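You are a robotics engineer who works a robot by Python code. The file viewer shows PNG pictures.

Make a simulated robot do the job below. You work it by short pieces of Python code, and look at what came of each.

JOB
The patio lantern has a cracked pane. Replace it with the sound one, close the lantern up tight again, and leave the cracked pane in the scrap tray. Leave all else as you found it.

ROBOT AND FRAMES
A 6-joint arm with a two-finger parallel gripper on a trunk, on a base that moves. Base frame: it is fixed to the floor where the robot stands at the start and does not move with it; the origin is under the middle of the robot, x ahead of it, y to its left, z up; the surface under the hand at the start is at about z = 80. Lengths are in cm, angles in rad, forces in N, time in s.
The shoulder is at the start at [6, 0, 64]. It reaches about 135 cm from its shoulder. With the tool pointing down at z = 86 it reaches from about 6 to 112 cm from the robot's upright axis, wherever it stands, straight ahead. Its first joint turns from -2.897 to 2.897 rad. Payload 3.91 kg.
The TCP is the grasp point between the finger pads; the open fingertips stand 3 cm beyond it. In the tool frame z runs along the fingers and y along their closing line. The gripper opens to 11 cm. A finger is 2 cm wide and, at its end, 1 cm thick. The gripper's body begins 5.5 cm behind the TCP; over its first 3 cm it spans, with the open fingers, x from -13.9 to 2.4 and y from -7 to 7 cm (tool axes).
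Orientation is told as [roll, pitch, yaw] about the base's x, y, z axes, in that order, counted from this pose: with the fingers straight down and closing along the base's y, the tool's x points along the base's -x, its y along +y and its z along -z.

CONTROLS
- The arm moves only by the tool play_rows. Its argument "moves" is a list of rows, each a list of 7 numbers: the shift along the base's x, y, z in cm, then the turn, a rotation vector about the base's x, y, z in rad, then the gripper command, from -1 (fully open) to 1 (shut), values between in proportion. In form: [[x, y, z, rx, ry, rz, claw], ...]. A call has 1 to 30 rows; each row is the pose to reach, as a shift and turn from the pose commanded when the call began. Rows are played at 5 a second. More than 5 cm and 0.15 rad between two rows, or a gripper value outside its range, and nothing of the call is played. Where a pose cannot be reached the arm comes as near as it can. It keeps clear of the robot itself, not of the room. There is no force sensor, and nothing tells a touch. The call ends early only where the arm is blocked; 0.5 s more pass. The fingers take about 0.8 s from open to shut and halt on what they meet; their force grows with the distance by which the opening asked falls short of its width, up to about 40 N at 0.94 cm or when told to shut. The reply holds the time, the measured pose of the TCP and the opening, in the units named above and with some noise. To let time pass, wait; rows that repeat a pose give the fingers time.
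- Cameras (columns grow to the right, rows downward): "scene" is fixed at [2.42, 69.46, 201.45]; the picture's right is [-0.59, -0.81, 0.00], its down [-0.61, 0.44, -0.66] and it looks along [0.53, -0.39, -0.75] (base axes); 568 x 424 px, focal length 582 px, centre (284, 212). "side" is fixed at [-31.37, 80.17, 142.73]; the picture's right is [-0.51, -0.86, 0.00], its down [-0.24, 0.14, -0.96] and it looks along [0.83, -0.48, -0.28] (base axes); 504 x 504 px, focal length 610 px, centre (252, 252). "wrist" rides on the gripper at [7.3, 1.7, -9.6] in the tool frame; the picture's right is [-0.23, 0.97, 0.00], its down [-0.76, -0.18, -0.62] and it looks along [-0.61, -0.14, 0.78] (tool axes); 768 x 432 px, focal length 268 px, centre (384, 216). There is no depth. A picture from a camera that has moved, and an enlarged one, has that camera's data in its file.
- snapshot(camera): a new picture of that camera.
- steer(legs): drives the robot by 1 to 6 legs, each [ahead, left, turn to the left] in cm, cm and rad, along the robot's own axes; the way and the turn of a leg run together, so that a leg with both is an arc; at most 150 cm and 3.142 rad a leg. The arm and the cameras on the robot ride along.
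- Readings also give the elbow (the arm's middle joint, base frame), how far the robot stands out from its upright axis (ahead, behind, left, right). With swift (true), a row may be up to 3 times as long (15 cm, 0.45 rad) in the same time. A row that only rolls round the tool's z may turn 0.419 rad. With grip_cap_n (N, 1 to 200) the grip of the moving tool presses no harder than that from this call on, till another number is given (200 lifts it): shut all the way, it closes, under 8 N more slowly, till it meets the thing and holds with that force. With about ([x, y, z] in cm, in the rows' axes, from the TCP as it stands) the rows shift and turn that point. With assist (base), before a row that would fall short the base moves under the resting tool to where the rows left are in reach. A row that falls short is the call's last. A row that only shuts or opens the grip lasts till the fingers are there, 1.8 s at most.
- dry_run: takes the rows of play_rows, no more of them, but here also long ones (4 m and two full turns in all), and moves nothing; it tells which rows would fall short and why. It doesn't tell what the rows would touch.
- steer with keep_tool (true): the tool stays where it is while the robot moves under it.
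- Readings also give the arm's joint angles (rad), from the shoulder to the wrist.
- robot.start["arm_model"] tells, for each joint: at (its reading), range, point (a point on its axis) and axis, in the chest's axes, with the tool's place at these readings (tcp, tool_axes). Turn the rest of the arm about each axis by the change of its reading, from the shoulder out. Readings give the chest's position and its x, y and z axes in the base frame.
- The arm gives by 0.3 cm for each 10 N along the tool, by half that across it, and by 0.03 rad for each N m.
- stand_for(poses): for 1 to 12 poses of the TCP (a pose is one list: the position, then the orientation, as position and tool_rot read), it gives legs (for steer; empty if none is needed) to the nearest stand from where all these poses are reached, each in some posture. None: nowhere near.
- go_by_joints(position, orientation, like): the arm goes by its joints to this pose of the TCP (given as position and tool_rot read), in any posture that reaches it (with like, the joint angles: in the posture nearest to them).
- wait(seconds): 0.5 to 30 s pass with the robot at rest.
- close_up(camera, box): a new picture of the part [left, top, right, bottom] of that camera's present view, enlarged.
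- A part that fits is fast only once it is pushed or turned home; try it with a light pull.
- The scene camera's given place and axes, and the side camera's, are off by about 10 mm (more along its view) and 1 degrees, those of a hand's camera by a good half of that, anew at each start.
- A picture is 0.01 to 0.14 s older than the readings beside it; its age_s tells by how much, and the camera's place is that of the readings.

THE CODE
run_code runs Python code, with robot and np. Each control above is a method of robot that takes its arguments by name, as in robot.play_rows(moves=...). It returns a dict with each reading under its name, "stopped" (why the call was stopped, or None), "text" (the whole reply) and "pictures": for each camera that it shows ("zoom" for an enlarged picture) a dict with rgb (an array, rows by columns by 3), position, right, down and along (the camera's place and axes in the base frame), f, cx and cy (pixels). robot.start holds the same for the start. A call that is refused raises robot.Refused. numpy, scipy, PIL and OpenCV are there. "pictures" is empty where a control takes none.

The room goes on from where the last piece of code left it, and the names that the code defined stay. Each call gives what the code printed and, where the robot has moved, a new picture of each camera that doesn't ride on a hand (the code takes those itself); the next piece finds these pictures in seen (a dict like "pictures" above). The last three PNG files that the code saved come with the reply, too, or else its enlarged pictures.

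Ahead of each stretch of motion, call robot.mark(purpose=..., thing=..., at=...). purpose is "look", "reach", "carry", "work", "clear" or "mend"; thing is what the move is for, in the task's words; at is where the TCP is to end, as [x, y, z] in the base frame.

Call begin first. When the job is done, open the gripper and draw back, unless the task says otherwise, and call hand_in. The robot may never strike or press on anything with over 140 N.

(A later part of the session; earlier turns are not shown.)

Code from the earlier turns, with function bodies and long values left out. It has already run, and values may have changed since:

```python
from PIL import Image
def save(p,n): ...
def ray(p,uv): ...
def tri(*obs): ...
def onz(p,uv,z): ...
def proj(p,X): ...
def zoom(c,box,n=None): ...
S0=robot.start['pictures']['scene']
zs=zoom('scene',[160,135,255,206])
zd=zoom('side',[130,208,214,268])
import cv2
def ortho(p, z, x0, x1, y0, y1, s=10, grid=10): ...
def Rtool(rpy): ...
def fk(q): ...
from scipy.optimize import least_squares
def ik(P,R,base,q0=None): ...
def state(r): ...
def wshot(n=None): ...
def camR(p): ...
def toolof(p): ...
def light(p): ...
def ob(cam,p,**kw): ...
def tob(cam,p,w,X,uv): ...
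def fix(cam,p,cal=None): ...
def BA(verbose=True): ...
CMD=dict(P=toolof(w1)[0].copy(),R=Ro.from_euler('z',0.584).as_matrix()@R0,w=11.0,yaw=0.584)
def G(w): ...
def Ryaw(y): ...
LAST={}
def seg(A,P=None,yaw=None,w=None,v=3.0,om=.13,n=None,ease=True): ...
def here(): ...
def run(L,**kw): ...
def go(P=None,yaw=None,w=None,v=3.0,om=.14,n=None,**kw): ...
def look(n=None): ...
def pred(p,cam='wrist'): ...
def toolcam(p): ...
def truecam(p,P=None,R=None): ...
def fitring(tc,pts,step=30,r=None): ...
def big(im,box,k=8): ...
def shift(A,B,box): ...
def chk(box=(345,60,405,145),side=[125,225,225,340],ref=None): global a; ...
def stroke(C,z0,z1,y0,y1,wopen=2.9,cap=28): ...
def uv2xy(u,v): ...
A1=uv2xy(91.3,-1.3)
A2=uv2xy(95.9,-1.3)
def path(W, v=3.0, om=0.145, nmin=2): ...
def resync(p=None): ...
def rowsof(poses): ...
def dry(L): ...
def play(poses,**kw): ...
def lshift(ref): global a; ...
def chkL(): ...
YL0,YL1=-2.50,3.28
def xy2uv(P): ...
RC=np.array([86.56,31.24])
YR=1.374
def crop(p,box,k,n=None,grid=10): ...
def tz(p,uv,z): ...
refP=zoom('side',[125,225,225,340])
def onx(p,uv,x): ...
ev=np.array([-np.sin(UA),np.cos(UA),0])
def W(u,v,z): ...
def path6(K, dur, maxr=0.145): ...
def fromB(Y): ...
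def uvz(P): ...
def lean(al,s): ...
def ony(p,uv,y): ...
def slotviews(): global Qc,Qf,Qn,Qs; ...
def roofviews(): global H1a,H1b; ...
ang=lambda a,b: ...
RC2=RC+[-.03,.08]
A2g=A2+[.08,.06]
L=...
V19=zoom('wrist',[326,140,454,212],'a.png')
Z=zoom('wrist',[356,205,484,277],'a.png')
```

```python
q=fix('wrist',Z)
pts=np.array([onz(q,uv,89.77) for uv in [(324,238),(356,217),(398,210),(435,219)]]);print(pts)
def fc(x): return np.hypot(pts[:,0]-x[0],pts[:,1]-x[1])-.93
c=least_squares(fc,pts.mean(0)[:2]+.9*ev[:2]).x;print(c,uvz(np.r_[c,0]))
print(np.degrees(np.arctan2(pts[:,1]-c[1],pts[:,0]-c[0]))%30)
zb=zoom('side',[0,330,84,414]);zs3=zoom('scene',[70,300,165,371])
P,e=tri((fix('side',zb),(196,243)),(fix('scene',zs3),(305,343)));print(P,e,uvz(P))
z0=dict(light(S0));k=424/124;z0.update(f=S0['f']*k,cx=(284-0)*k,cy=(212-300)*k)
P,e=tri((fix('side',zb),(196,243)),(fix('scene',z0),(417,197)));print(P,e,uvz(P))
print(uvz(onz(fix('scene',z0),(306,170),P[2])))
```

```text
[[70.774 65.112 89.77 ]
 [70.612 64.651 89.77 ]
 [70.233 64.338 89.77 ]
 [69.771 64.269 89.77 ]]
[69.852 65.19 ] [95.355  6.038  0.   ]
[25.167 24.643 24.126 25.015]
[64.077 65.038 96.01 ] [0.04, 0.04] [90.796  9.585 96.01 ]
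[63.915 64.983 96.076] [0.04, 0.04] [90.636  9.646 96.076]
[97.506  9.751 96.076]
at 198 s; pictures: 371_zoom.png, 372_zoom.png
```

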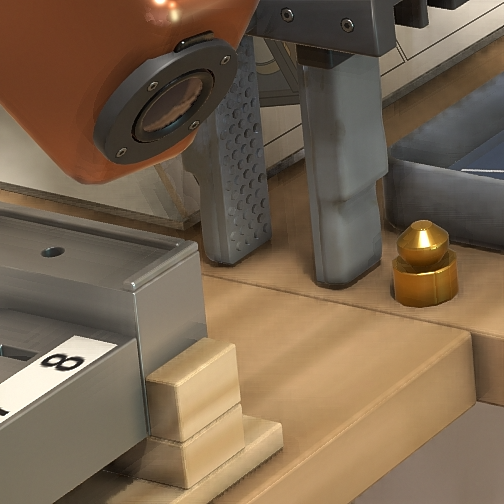

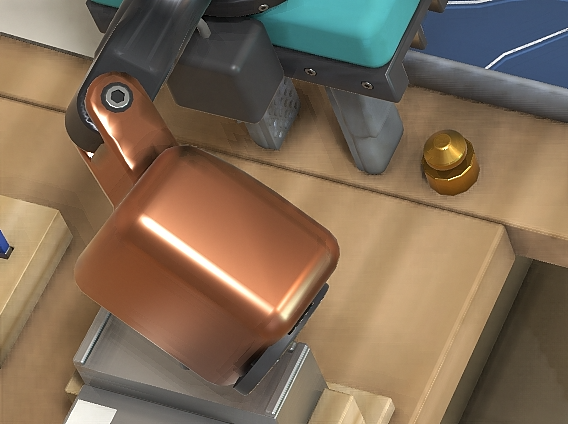

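```python
robot.mark(purpose='mend',thing='far lantern nut',at=[*c,93.05])
A3=c-[.15,.03]
L=path([([*A2g,96.2],2.27,3.8),([*(A2g+A3)/2,97.2],2.266,3.8),([*A3,96.6],2.264,3.8)],v=[1.3,1.3,1.1]);run(L)
V20=zoom('wrist',[326,120,454,192],'a.png');print(toolof(V20)[0]);print(proj(toolcam(V20),[0,0,4.55]));zoom('side',[0,320,84,404],'b.png')
```

```text
t 200.2 pos [69.77, 65.25, 96.6] rot [0.004, 0.004, 2.267] w 3.77 q [-0.34, 0.241, 0.0, 1.468, -0.005, 1.433, -1.344] | cmd [69.702 65.16  96.6  ]
[69.618 65.069 96.498]
[387.466 254.919]
at 200 s; pictures: scene, side, a.png, b.png
```

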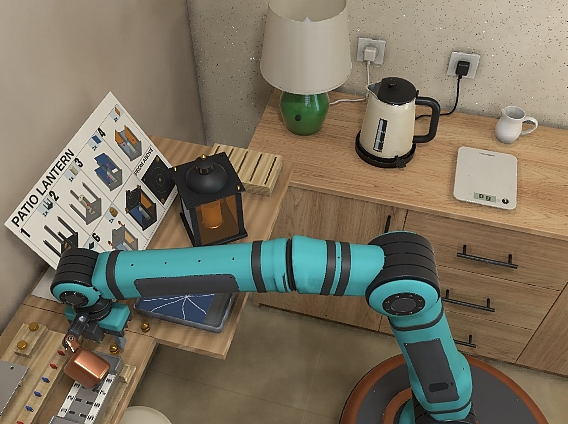

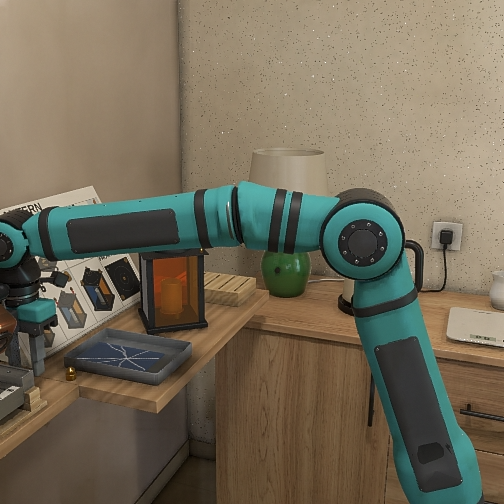

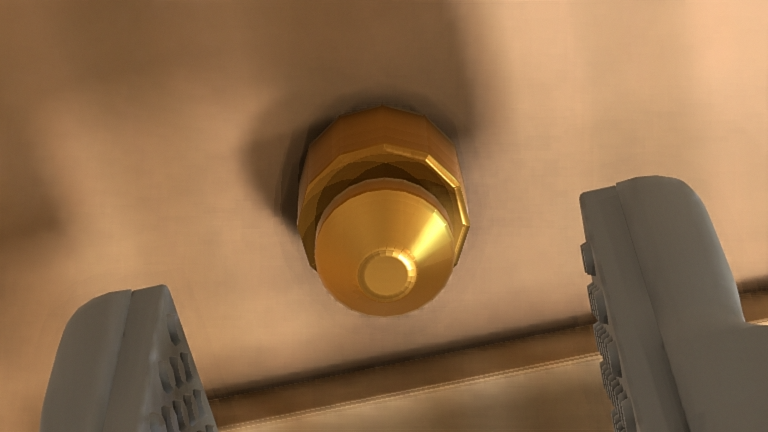

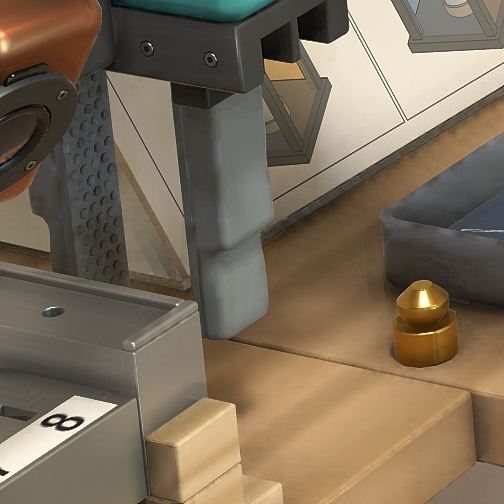

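```python
o=tz(V20,(387,274),4.52);print(o)
A3=A3+(CMD['R']@[o[0],o[1],0])[:2]
L=seg(here(),[*A3,95.4],n=3);L+=seg(L[-1],[*A3,93.1],w=3.2,v=.7);run(L)
V21=zoom('wrist',[326,140,454,212],'a.png');print(toolof(V21)[0]);print(proj(toolcam(V21),[0,0,1.08]))
```

```text
[-0.196 -0.049  4.52 ]
t 202.4 pos [69.76, 65.32, 93.24] rot [-0.001, 0.003, 2.267] w 3.2 q [-0.342, 0.246, 0.0, 1.524, -0.005, 1.368, -1.34] | cmd [69.614 65.342 93.1  ]
[69.724 65.271 93.184]
[396.68  325.526]
at 202 s; pictures: scene, side, a.png
```

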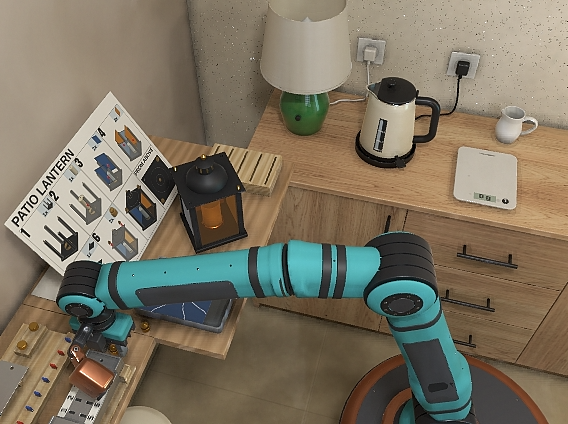

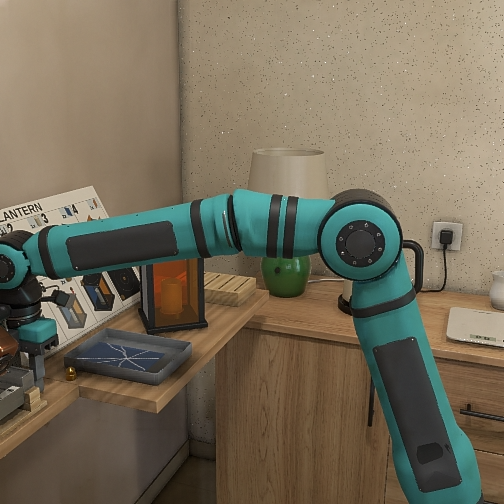

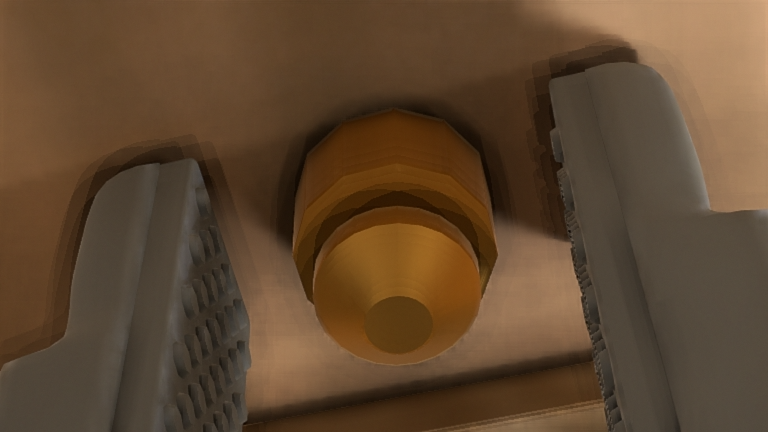

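```python
CL2=np.array([93.16,35.60])
robot.mark(purpose='carry',thing='far lantern nut',at=[*CL2,110.4])
L=[(CMD['P'].copy(),CMD['yaw'],0.)];CMD['w']=0
L+=path([([*A3,98],2.27,0),([76,56,109.5],2.5,0),([88,42.5,114],2.95,0),([*CL2,113],3.2,0),([*CL2,111.45],3.28,0)],v=[1.6,3,2.8,1.7,.5]);run(L,grip_cap_n=28)
def nutviews(sb=(105,205,189,289),sc=(140,135,235,206),cs=(155,110,265,260),cc=(140,120,270,270)):
    global Nw,Ns,Nc
    Nw=zoom('wrist',[326,140,454,212],'a.png');Ns=zoom('side',sb);Nc=zoom('scene',sc)
    Image.fromarray(np.hstack([crop(Ns,cs,5),crop(Nc,cc,5)])).save('b.png');print(toolof(Nw)[0])
nutviews()
```

```text
t 209.2 pos [93.32, 35.49, 111.54] rot [0.002, -0.002, -2.999] w 1.7 q [0.18, 0.267, 0.0, 1.157, 0.0, 1.714, -2.878] | cmd [ 93.16  35.6  111.45]
[ 93.189  35.499 111.413]
at 209 s; pictures: scene, side, a.png, b.png
```

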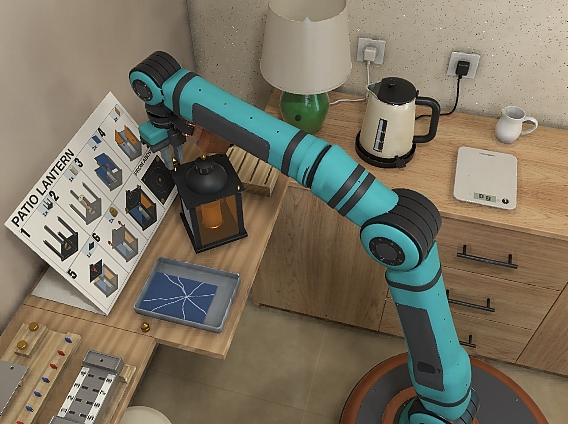

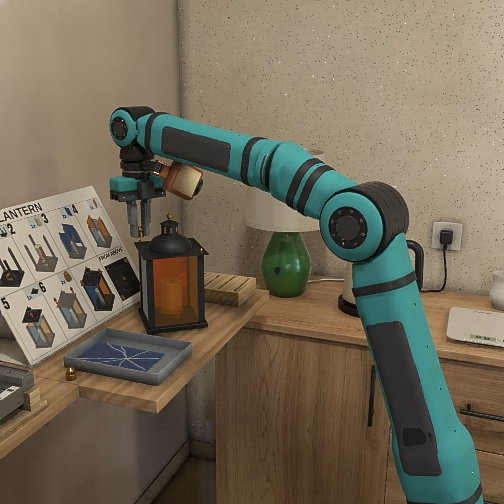

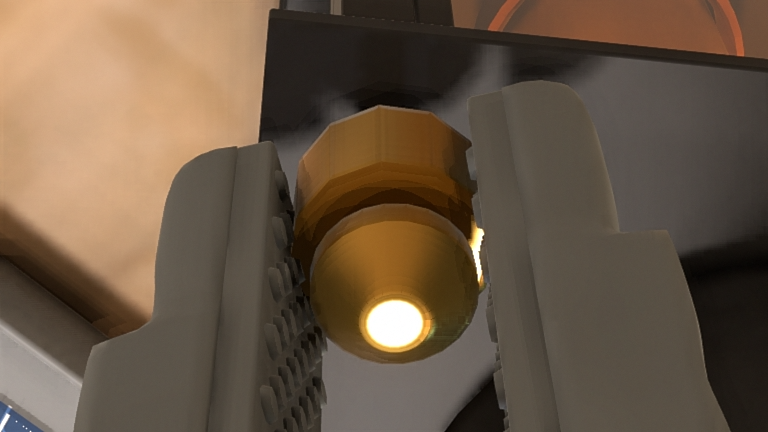

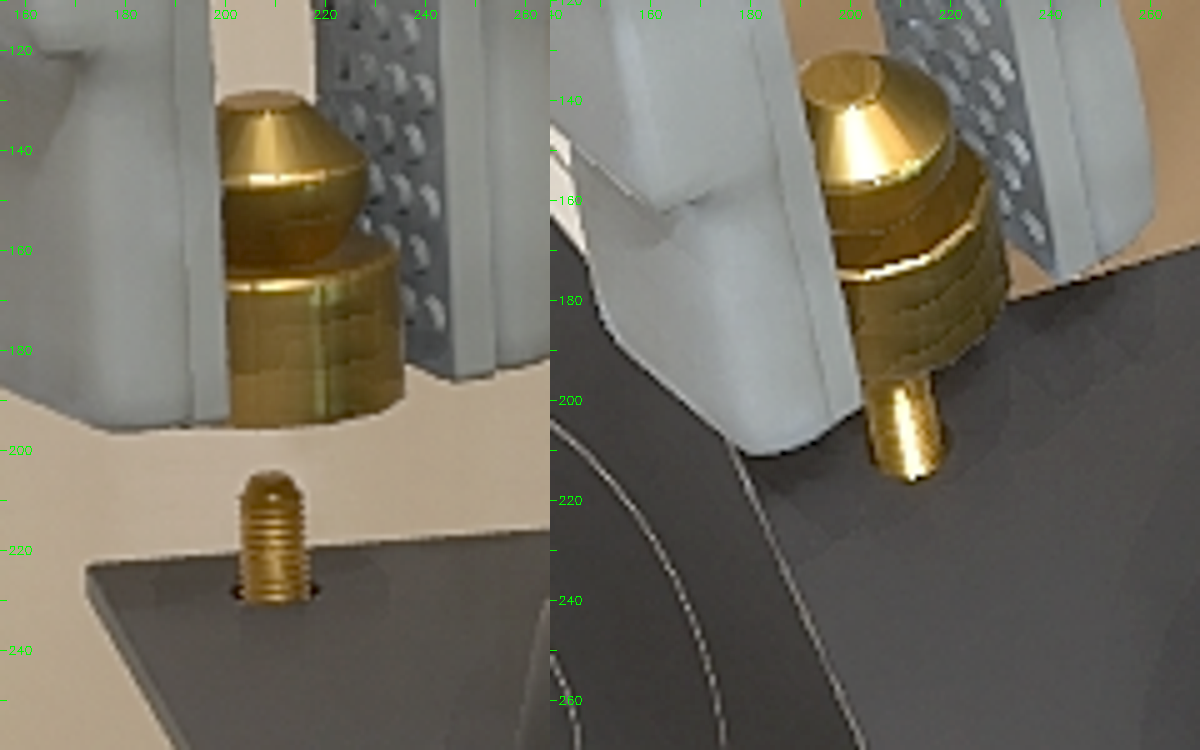

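```python
def t2(a_,b_): 
    P,e=tri((fix('side',Ns),a_),(fix('scene',Nc),b_));print(P,e);return P
nt=t2((207,130),(198.5,136));sb=t2((210.2,228.3),(212,209))
# same measure for the nut as it first sat on this stud
n0,e=tri((fix('side',zd),(56.5,223)),(fix('scene',zs),(85,166)));print(n0,e)
print(sb-nt)
# roof corner seen from the hand, now and when the nut came off
print(tz(Nw,(271,9),111.47-106.7),tz(Nw,(394,324),1.1))
```

```text
[ 93.225  35.557 110.461] [0.03, 0.03]
[ 93.068  35.653 106.797] [0.03, 0.03]
[ 93.103  35.643 109.035] [0.07, 0.07]
[-0.158  0.096 -3.663]
[ 1.493 -0.841  4.77 ] [ 0.007 -0.021  1.1  ]
at 209 s; pictures: none, as the robot has not moved
```

```python
CL2=CL2+[-.10,.11]
L=seg(here(),[*CL2,111.1],n=2);L+=seg(L[-1],[*CL2,110.22],n=4);run(L)
nutviews();lshift(refP)
```

```text
t 210.6 pos [93.14, 35.54, 110.42] rot [0.0, 0.0, -3.001] w 1.7 q [0.176, 0.262, 0.0, 1.187, 0.0, 1.689, -2.875] | cmd [ 93.06  35.71 110.22]
[ 93.116  35.675 110.47 ]
[[-0.05, -0.1, 0.99], [-0.35, 0.29, 0.94], [0.04, -0.13, 0.97]]
at 211 s; pictures: scene, side, a.png, b.png
```

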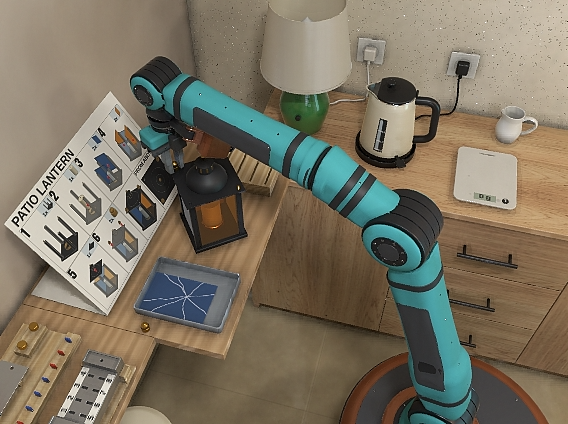

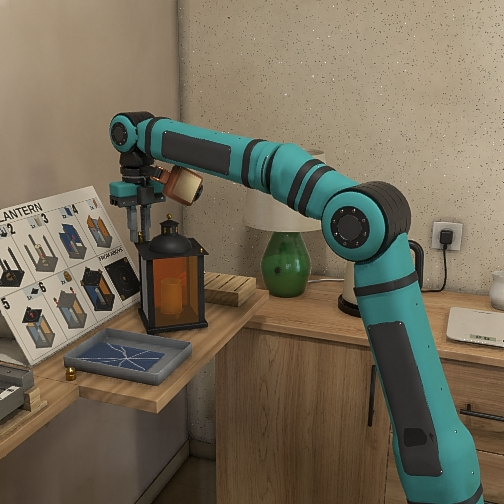

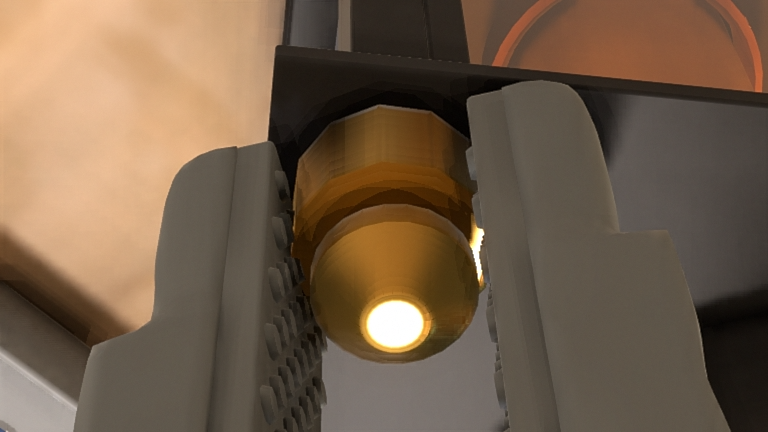

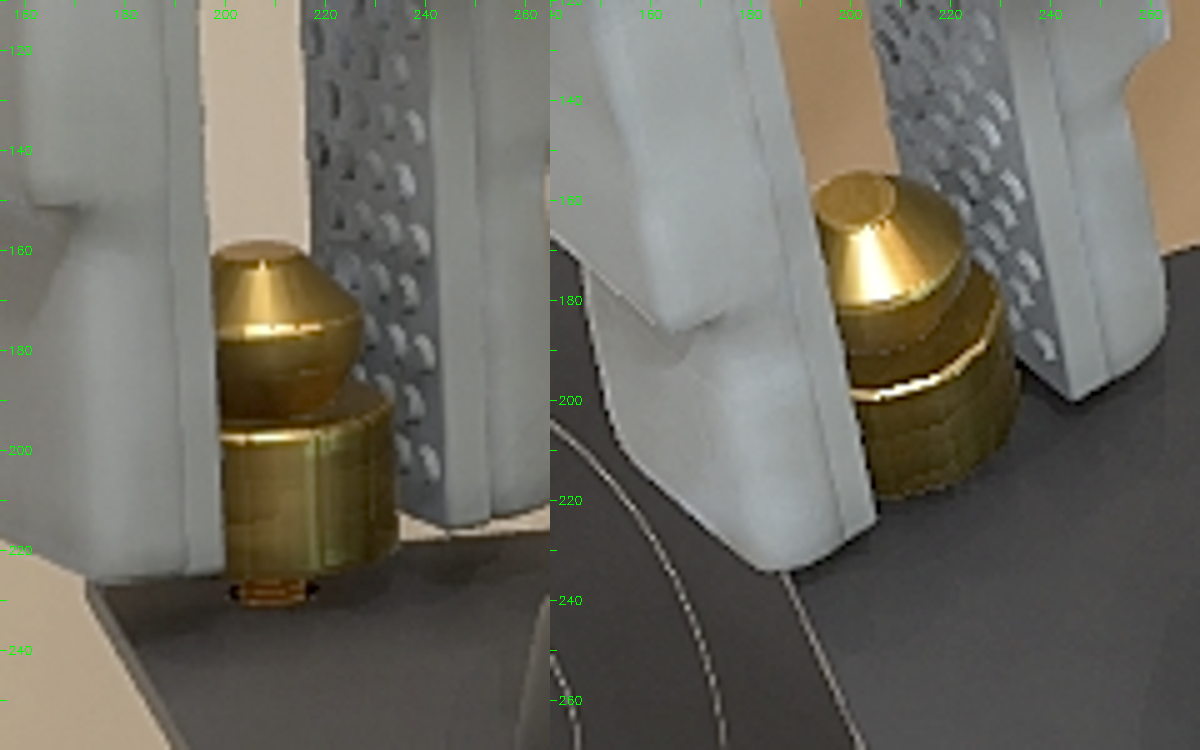

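```python
robot.mark(purpose='work',thing='far lantern nut',at=[*CL2,109.95])
go([*CL2,110.12],YL0,om=.36)
nutviews();lshift(refP)
```

```text
t 215.3 pos [93.08, 35.67, 110.4] rot [0.0, 0.0, -2.497] w 1.7 q [0.176, 0.262, 0.0, 1.189, 0.0, 1.686, 2.902] | cmd [ 93.06  35.71 110.12]
[ 93.174  35.612 110.253]
[[-0.04, -0.1, 0.99], [-0.37, 0.31, 0.93], [0.04, -0.13, 0.97]]
at 215 s; pictures: scene, side, a.png, b.png
```

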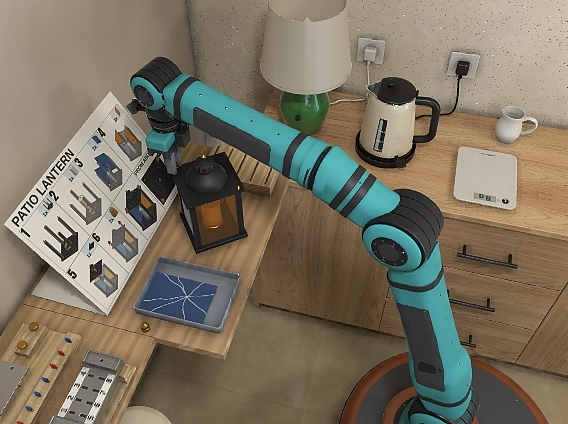

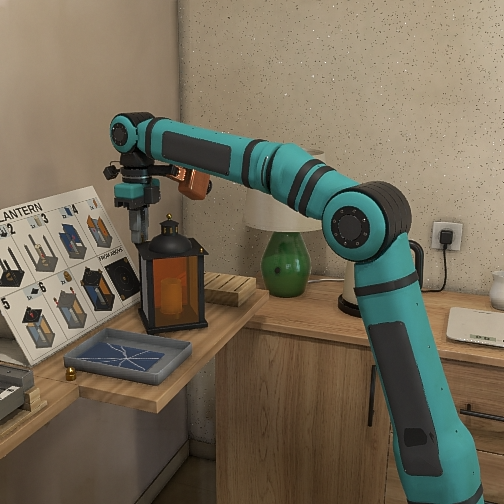

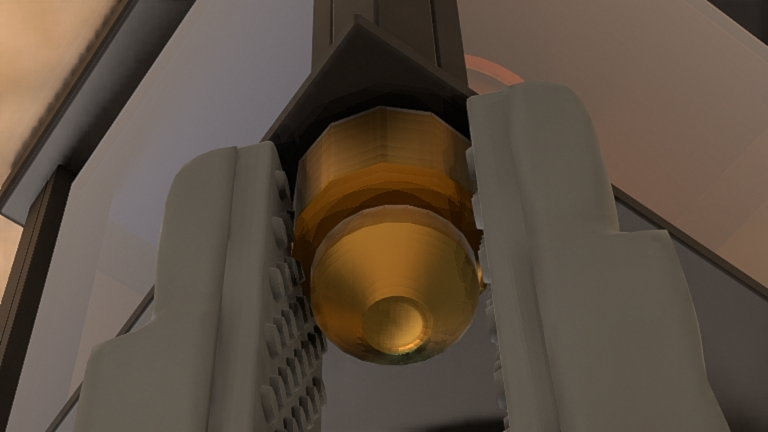

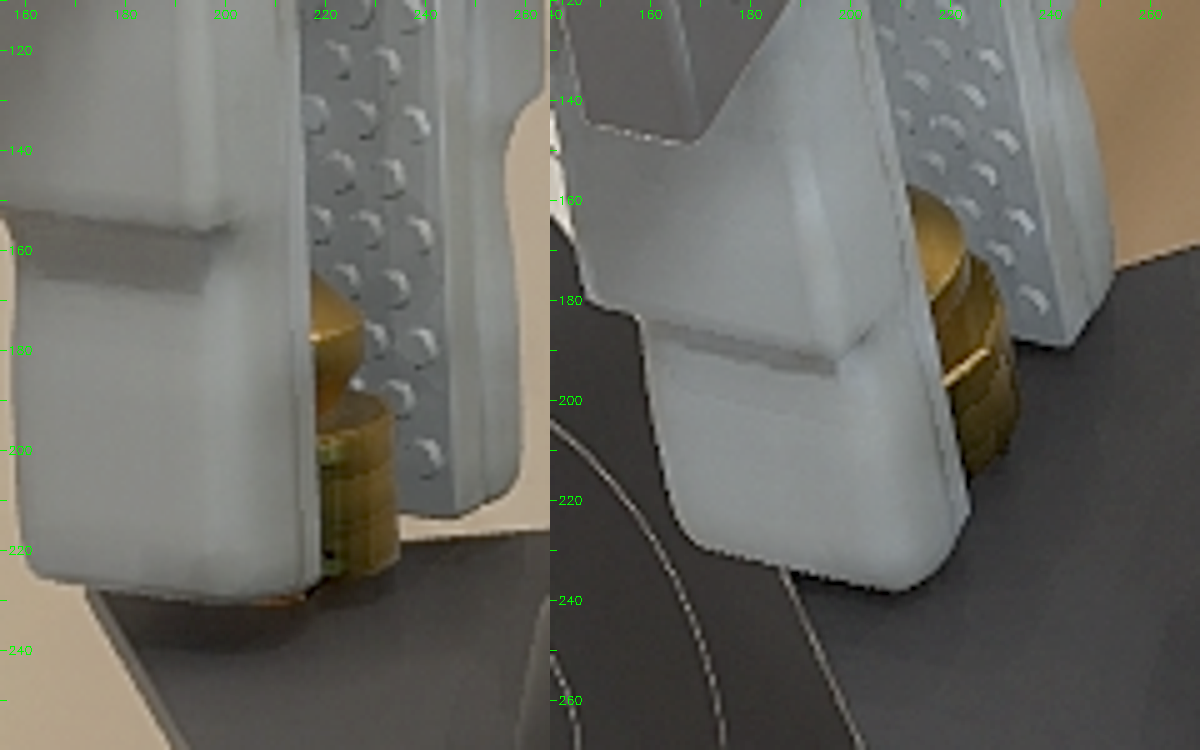

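```python
for k in (4,3,2):
    z=109.98+.066*k
    stroke(CL2,z,z-.11,YL1,YL0)
    if lshift(refP)>4: break
nutviews()
```

```text
t 220.0 pos [93.09, 35.76, 110.15] rot [-0.004, -0.003, -2.995] w 2.86 q [0.178, 0.262, 0.0, 1.19, 0.005, 1.688, -2.88] | cmd [ 93.06   35.71  110.244]
t 224.9 pos [93.21, 35.59, 110.2] rot [0.0, 0.005, -2.502] w 1.69 q [0.176, 0.258, 0.0, 1.194, 0.0, 1.681, 2.909] | cmd [ 93.06   35.71  110.134]
[[-0.06, -0.22, 0.99], [-0.93, 0.05, 0.95], [0.11, -0.12, 0.96]]
t 229.6 pos [93.16, 35.62, 110.2] rot [-0.007, 0.0, -2.997] w 2.88 q [0.178, 0.26, 0.0, 1.192, 0.005, 1.684, -2.882] | cmd [ 93.06   35.71  110.178]
t 234.6 pos [93.29, 35.68, 110.07] rot [0.003, 0.007, -2.503] w 1.71 q [0.176, 0.258, 0.0, 1.197, 0.0, 1.676, 2.909] | cmd [ 93.06   35.71  110.068]
[[-0.12, -0.32, 0.98], [-1.16, 0.23, 0.95], [0.09, -0.12, 0.96]]
t 239.3 pos [93.08, 35.57, 110.22] rot [-0.007, -0.001, -2.999] w 2.9 q [0.178, 0.258, 0.0, 1.194, 0.007, 1.684, -2.88] | cmd [ 93.06   35.71  110.112]
t 244.4 pos [93.21, 35.84, 110.16] rot [0.002, 0.007, -2.499] w 1.7 q [0.176, 0.258, 0.0, 1.197, 0.0, 1.674, 2.906] | cmd [ 93.06   35.71  110.002]
[[-0.24, -0.8, 0.98], [-2.16, 0.33, 0.95], [0.28, -0.12, 0.95]]
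[ 93.214  35.719 110.046]
at 244 s; pictures: scene, side, a.png, b.png
```

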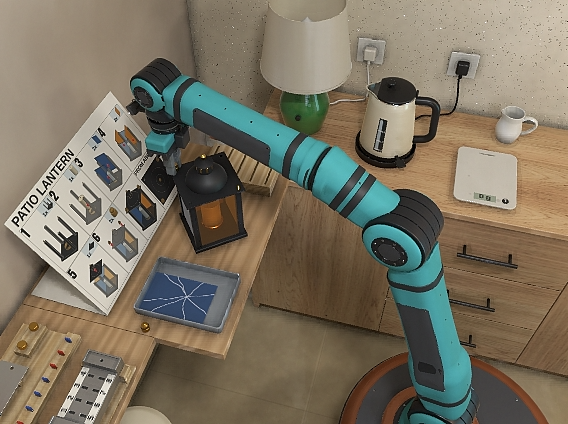

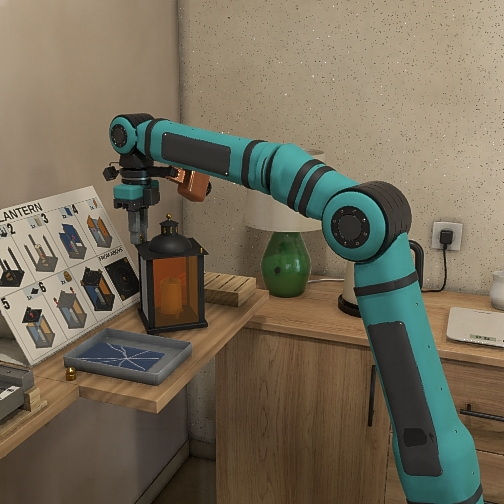

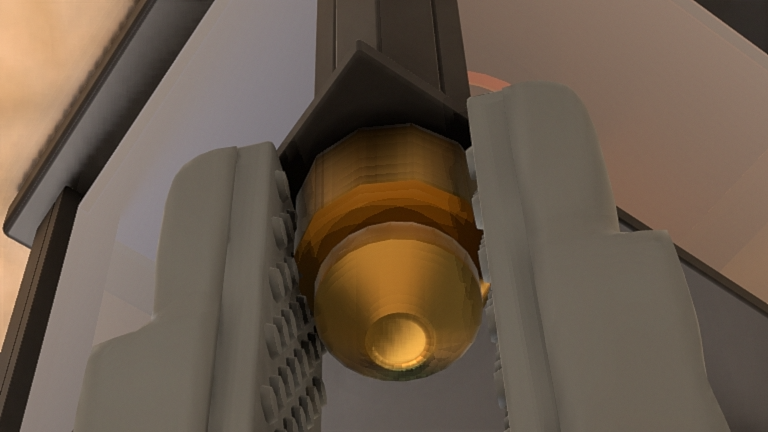

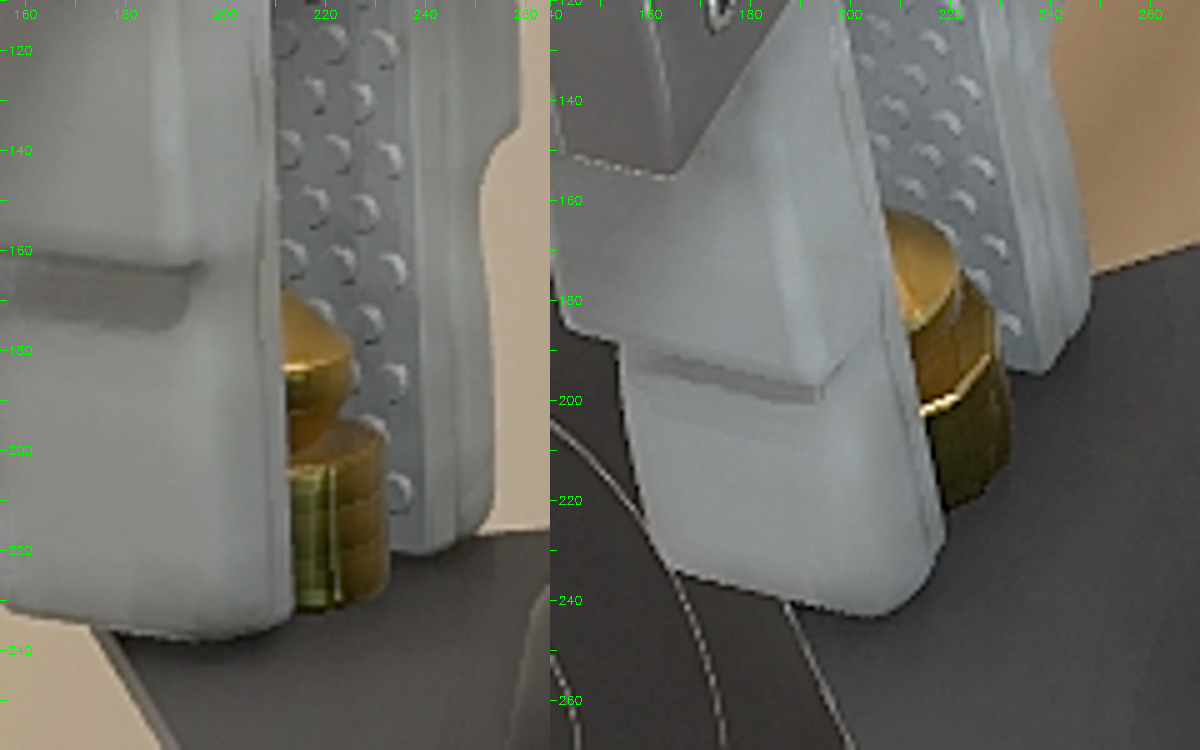

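```python
L=[(CMD['P'].copy(),CMD['yaw'],2.9)];L+=seg(L[-1],[*(CL2+[0,.03]),110.04],YL1,om=.40);run(L)
nutviews()
```

```text
t 249.2 pos [93.21, 35.59, 110.09] rot [-0.003, -0.002, -2.997] w 2.87 q [0.176, 0.26, 0.0, 1.196, 0.003, 1.684, -2.878] | cmd [ 93.06  35.74 110.04]
[ 93.1    35.793 110.089]
at 249 s; pictures: scene, side, a.png, b.png
```

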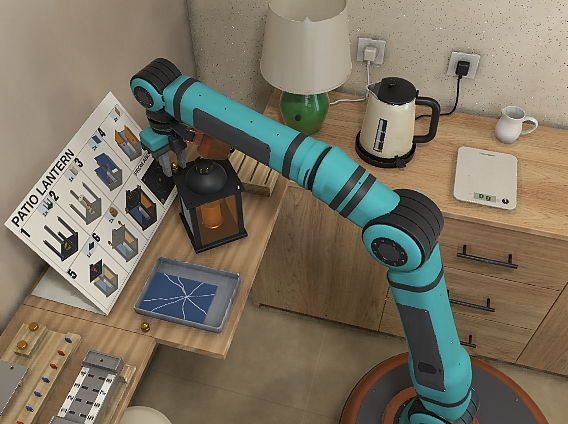

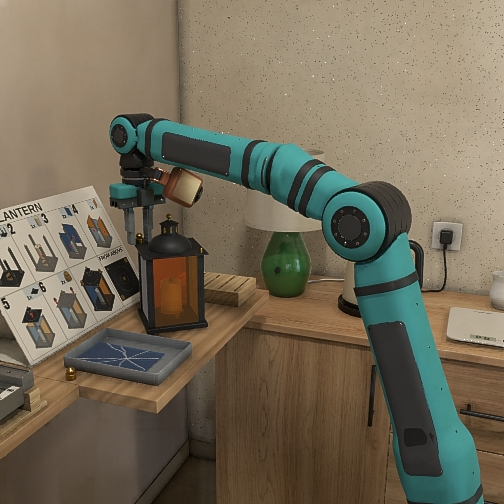

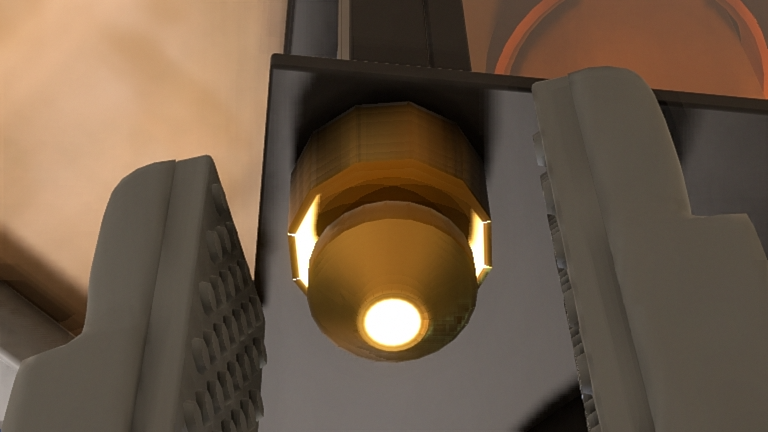

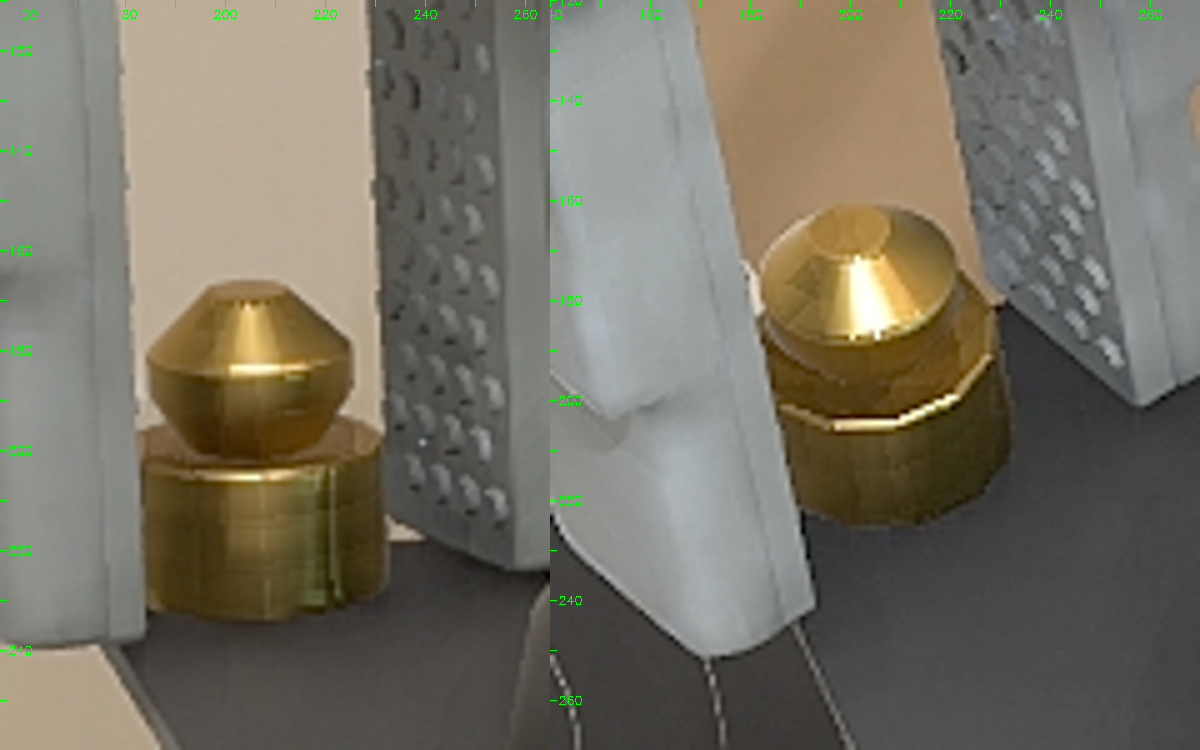

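```python
refT=zoom('side',[125,225,225,340])
def facets(p):
    # unwrap the nut's flats by angle, for comparing
    return crop(p,(290,95,500,235),2,grid=20)
def tighten(C,z,steps,cap,close=False):
    ims=[]
    for i,d in enumerate(steps):
        L=[(CMD['P'].copy(),CMD['yaw'],0.)] if (close and i==0) else []
        CMD['w']=0;L+=seg(here(),[C[0],C[1],z],CMD['yaw']-d,om=.3,n=None if d>.6 else 2)
        r=run(L,grip_cap_n=cap);lag=(r['tool_rot'][2]-CMD['yaw']+np.pi)%(2*np.pi)-np.pi
        s=lshift(refT);im=facets(zoom('wrist',[326,140,454,212]));cv2.putText(im,'%.2f'%CMD['yaw'],(340,270),0,.6,(255,255,255),2);ims.append(im);print('lag',round(lag,3))
        if s>2.5 or lag>.02: break
    while len(ims)%3: ims.append(np.zeros_like(ims[0]))
    Image.fromarray(np.vstack([np.hstack(ims[i:i+3]) for i in range(0,len(ims),3)])).save('c.png')
CL3=CMD['P'][:2]+[.02,.03]
tighten(CL3,109.97,[1.9,.5,.5],10,True)
```

```text
t 252.6 pos [93.18, 35.83, 109.99] rot [-0.001, -0.005, 1.377] w 1.71 q [0.176, 0.26, 0.0, 1.196, 0.003, 1.679, -0.969] | cmd [ 93.08  35.77 109.97]
[[-0.02, -0.08, 1.0], [-0.26, 0.12, 0.99], [0.01, -0.05, 0.99]]
lag -0.003
t 253.4 pos [93.28, 35.85, 110.01] rot [0.002, -0.005, 0.877] w 1.71 q [0.176, 0.258, 0.0, 1.197, 0.003, 1.677, -0.468] | cmd [ 93.08  35.77 109.97]
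[[-0.02, -0.07, 1.0], [-0.23, 0.12, 0.99], [0.01, -0.05, 0.99]]
lag -0.003
t 254.2 pos [93.25, 35.82, 110.01] rot [0.002, -0.003, 0.375] w 1.71 q [0.176, 0.258, 0.0, 1.199, 0.002, 1.676, 0.031] | cmd [ 93.08  35.77 109.97]
[[-0.01, -0.07, 1.0], [-0.22, 0.12, 0.99], [0.02, -0.04, 0.99]]
lag -0.005
at 254 s; pictures: scene, side, c.png
```

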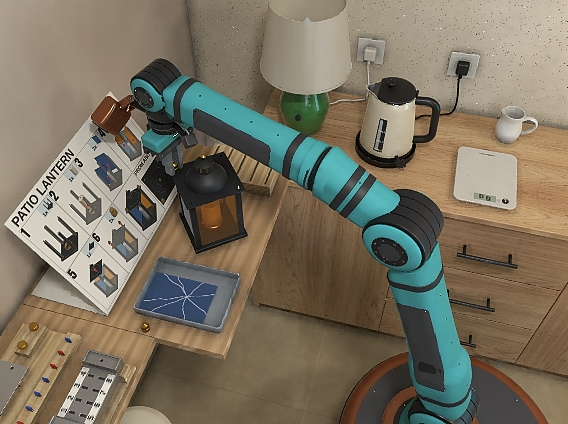

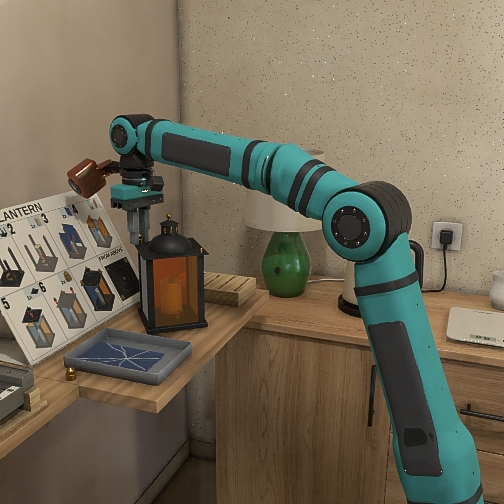

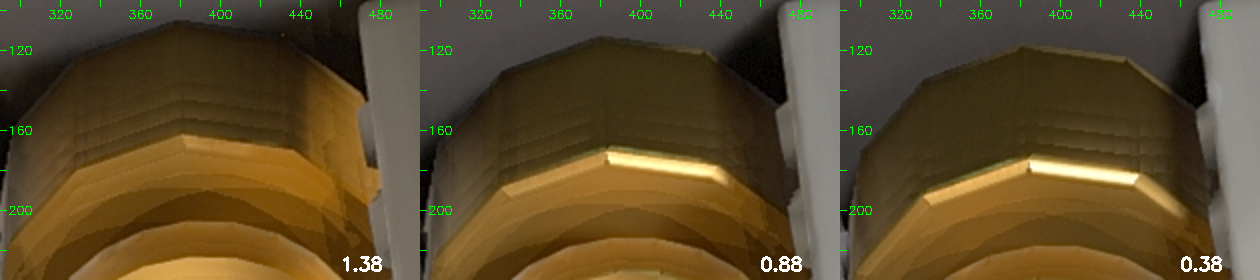

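```python
tighten(CL3,109.96,[.26,.78,.78],10)
```

```text
t 255.0 pos [93.23, 35.82, 110.0] rot [-0.002, -0.001, 0.121] w 1.72 q [0.176, 0.26, 0.0, 1.197, -0.002, 1.679, 0.288] | cmd [ 93.08  35.77 109.96]
[[-0.02, -0.08, 1.0], [-0.22, 0.12, 0.99], [0.01, -0.04, 0.99]]
lag 0.001
t 256.4 pos [93.2, 35.77, 109.95] rot [-0.004, 0.002, -0.663] w 1.76 q [0.175, 0.262, 0.0, 1.194, 0.0, 1.684, 1.072] | cmd [ 93.08  35.77 109.96]
[[-0.01, -0.07, 1.0], [-0.22, 0.12, 0.99], [0.01, -0.05, 0.99]]
lag -0.003
t 257.7 pos [93.21, 35.77, 110.06] rot [-0.001, 0.002, -1.442] w 1.77 q [0.176, 0.262, 0.0, 1.196, 0.002, 1.682, 1.85] | cmd [ 93.08  35.77 109.96]
[[-0.02, -0.07, 1.0], [-0.22, 0.12, 0.99], [0.02, -0.05, 0.99]]
lag -0.002
at 258 s; pictures: scene, side, c.png
```

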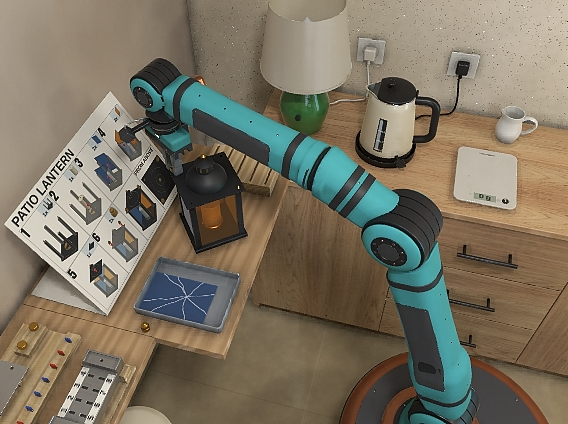

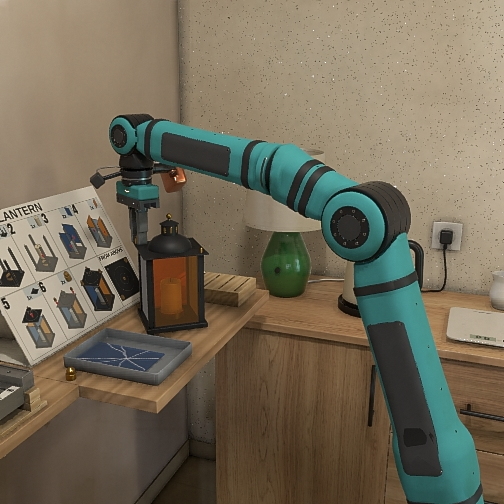

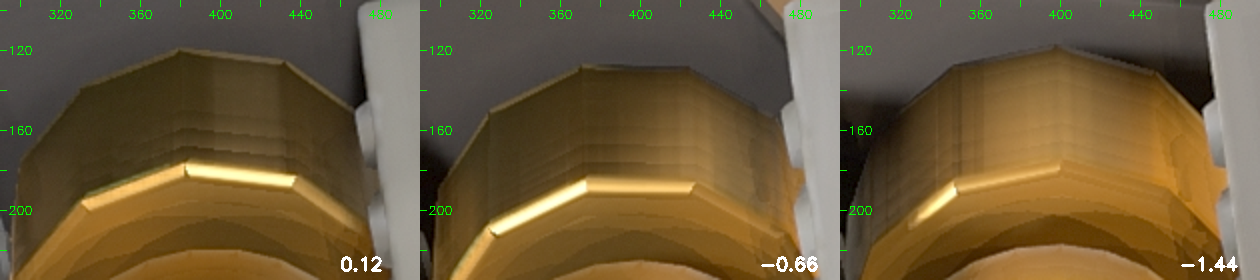

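```python
tighten(CL3,109.96,[.13,.13,.13],28,True)
```

```text
t 258.9 pos [93.2, 35.78, 110.06] rot [0.004, 0.003, -1.572] w 1.69 q [0.176, 0.258, 0.0, 1.199, 0.002, 1.676, 1.977] | cmd [ 93.08  35.77 109.96]
[[-0.01, -0.07, 1.0], [-0.21, 0.12, 0.99], [0.01, -0.05, 0.99]]
lag -0.002
t 259.8 pos [93.2, 35.78, 110.05] rot [0.002, -0.001, -1.694] w 1.69 q [0.175, 0.258, 0.0, 1.199, -0.002, 1.677, 2.103] | cmd [ 93.08  35.77 109.96]
[[-0.01, -0.07, 1.0], [-0.21, 0.12, 0.99], [0.01, -0.04, 0.99]]
lag 0.006
t 260.5 pos [93.2, 35.78, 110.05] rot [0.003, -0.001, -1.822] w 1.68 q [0.175, 0.258, 0.0, 1.197, -0.002, 1.677, 2.231] | cmd [ 93.08  35.77 109.96]
[[-0.01, -0.07, 1.0], [-0.21, 0.12, 0.99], [0.04, -0.05, 0.99]]
lag 0.008
at 261 s; pictures: scene, side, c.png
```

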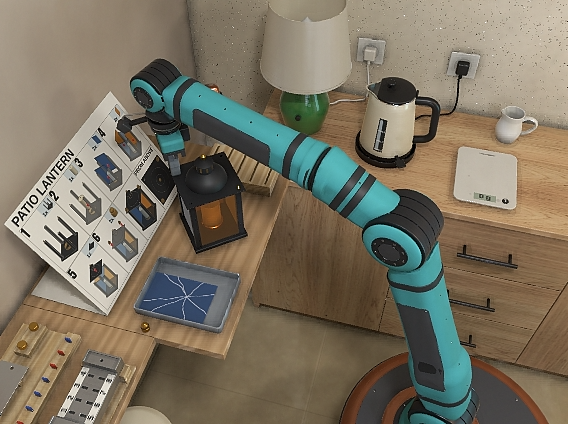

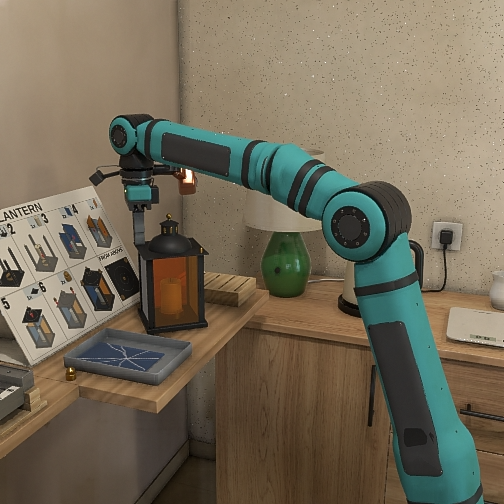

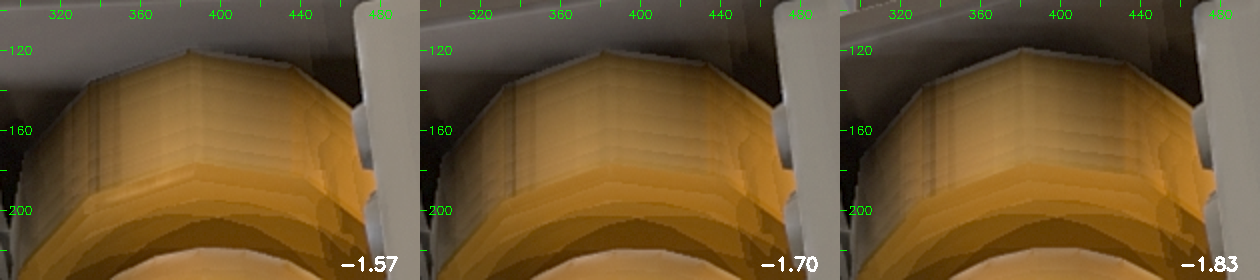

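```python
tighten(CL3,109.96,[.13,.13],28)
```

```text
t 261.3 pos [93.21, 35.78, 110.05] rot [0.004, 0.001, -1.95] w 1.69 q [0.175, 0.26, 0.0, 1.197, -0.002, 1.677, 2.36] | cmd [ 93.08  35.77 109.96]
[[-0.0, -0.07, 1.0], [-0.21, 0.11, 0.99], [0.04, -0.05, 0.98]]
lag 0.01
t 262.1 pos [93.2, 35.77, 110.05] rot [0.004, 0.0, -2.08] w 1.69 q [0.175, 0.26, 0.0, 1.197, -0.003, 1.679, 2.489] | cmd [ 93.08  35.77 109.96]
[[-0.0, -0.07, 1.0], [-0.2, 0.12, 0.99], [0.05, -0.05, 0.98]]
lag 0.01
at 262 s; pictures: scene, side, c.png
```

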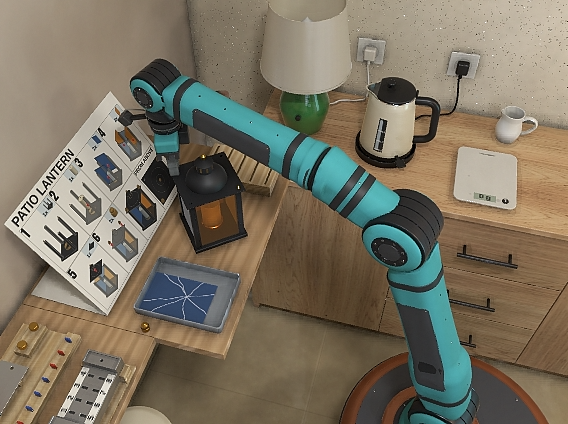

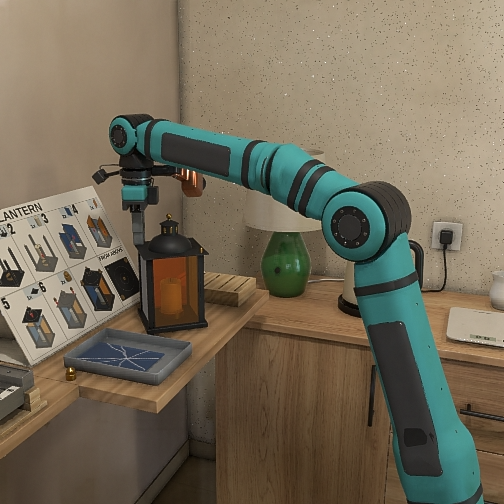

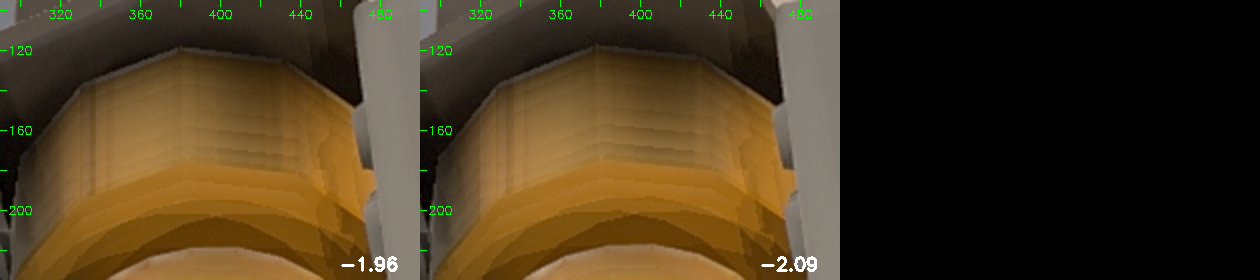

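```python
tighten(CL3,109.96,[.14,.14,.14],28)
```

```text
t 262.9 pos [93.2, 35.76, 110.05] rot [0.004, 0.001, -2.222] w 1.69 q [0.175, 0.26, 0.0, 1.197, -0.003, 1.679, 2.632] | cmd [ 93.08  35.77 109.96]
[[-0.0, -0.07, 1.0], [-0.21, 0.15, 0.99], [0.03, -0.05, 0.98]]
lag 0.008
t 263.7 pos [93.19, 35.76, 110.05] rot [0.004, 0.001, -2.36] w 1.69 q [0.175, 0.26, 0.0, 1.197, -0.003, 1.679, 2.768] | cmd [ 93.08  35.77 109.96]
[[-0.0, -0.07, 1.0], [-0.2, 0.15, 0.99], [0.03, -0.05, 0.98]]
lag 0.01
t 264.5 pos [93.22, 35.7, 110.01] rot [0.0, -0.002, -2.501] w 1.73 q [0.176, 0.26, 0.0, 1.196, 0.0, 1.684, 2.908] | cmd [ 93.08  35.77 109.96]
[[-0.0, -0.07, 1.0], [-0.21, 0.13, 0.99], [0.03, -0.05, 0.98]]
lag 0.009
at 265 s; pictures: scene, side, c.png
```

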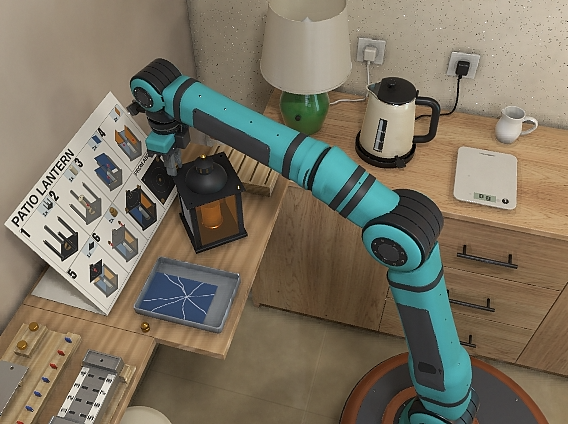

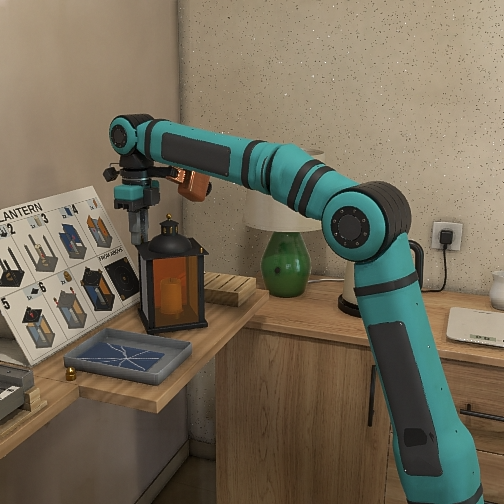

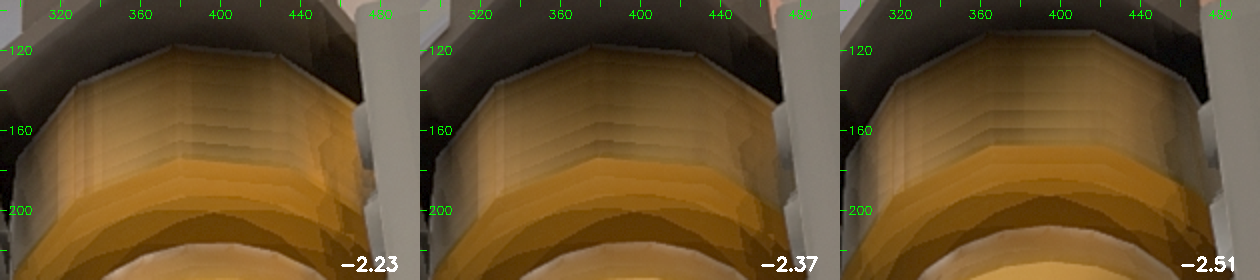

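```python
robot.mark(purpose='clear',thing='far lantern nut',at=[*CL3,113])
run([(CMD['P'].copy(),CMD['yaw'],2.9)])
robot.mark(purpose='reach',thing='near lantern nut',at=[*A1,93.1])
A1g=A1+[-.08,0]
L=path([([*CL3,113.2],-2.3,2.9),([87,43,114.5],-1.85,3.4),([75,54,108],-1.2,3.6),([*A1g,99],-.873,3.6),([*A1g,96.6],-.873,3.6)],v=[1.3,2.4,3,2.4,1.0]);run(L)
V22=zoom('wrist',[326,120,454,192],'a.png');print(toolof(V22)[0]);print(proj(toolcam(V22),[0,0,4.6]));zoom('side',[105,205,189,289],'b.png')
```

```text
t 265.1 pos [93.03, 35.85, 110.05] rot [0.0, -0.004, -2.509] w 2.93 q [0.175, 0.262, 0.0, 1.196, 0.0, 1.684, 2.918] | cmd [ 93.08  35.77 109.96]
t 270.2 pos [70.89, 57.72, 96.76] rot [-0.001, -0.001, -0.872] w 3.47 q [-0.26, 0.152, 0.0, 1.581, 0.0, 1.407, 1.716] | cmd [70.692 57.71  96.6  ]
[70.782 57.616 96.686]
[387.355 252.629]
at 270 s; pictures: scene, side, a.png, b.png
```

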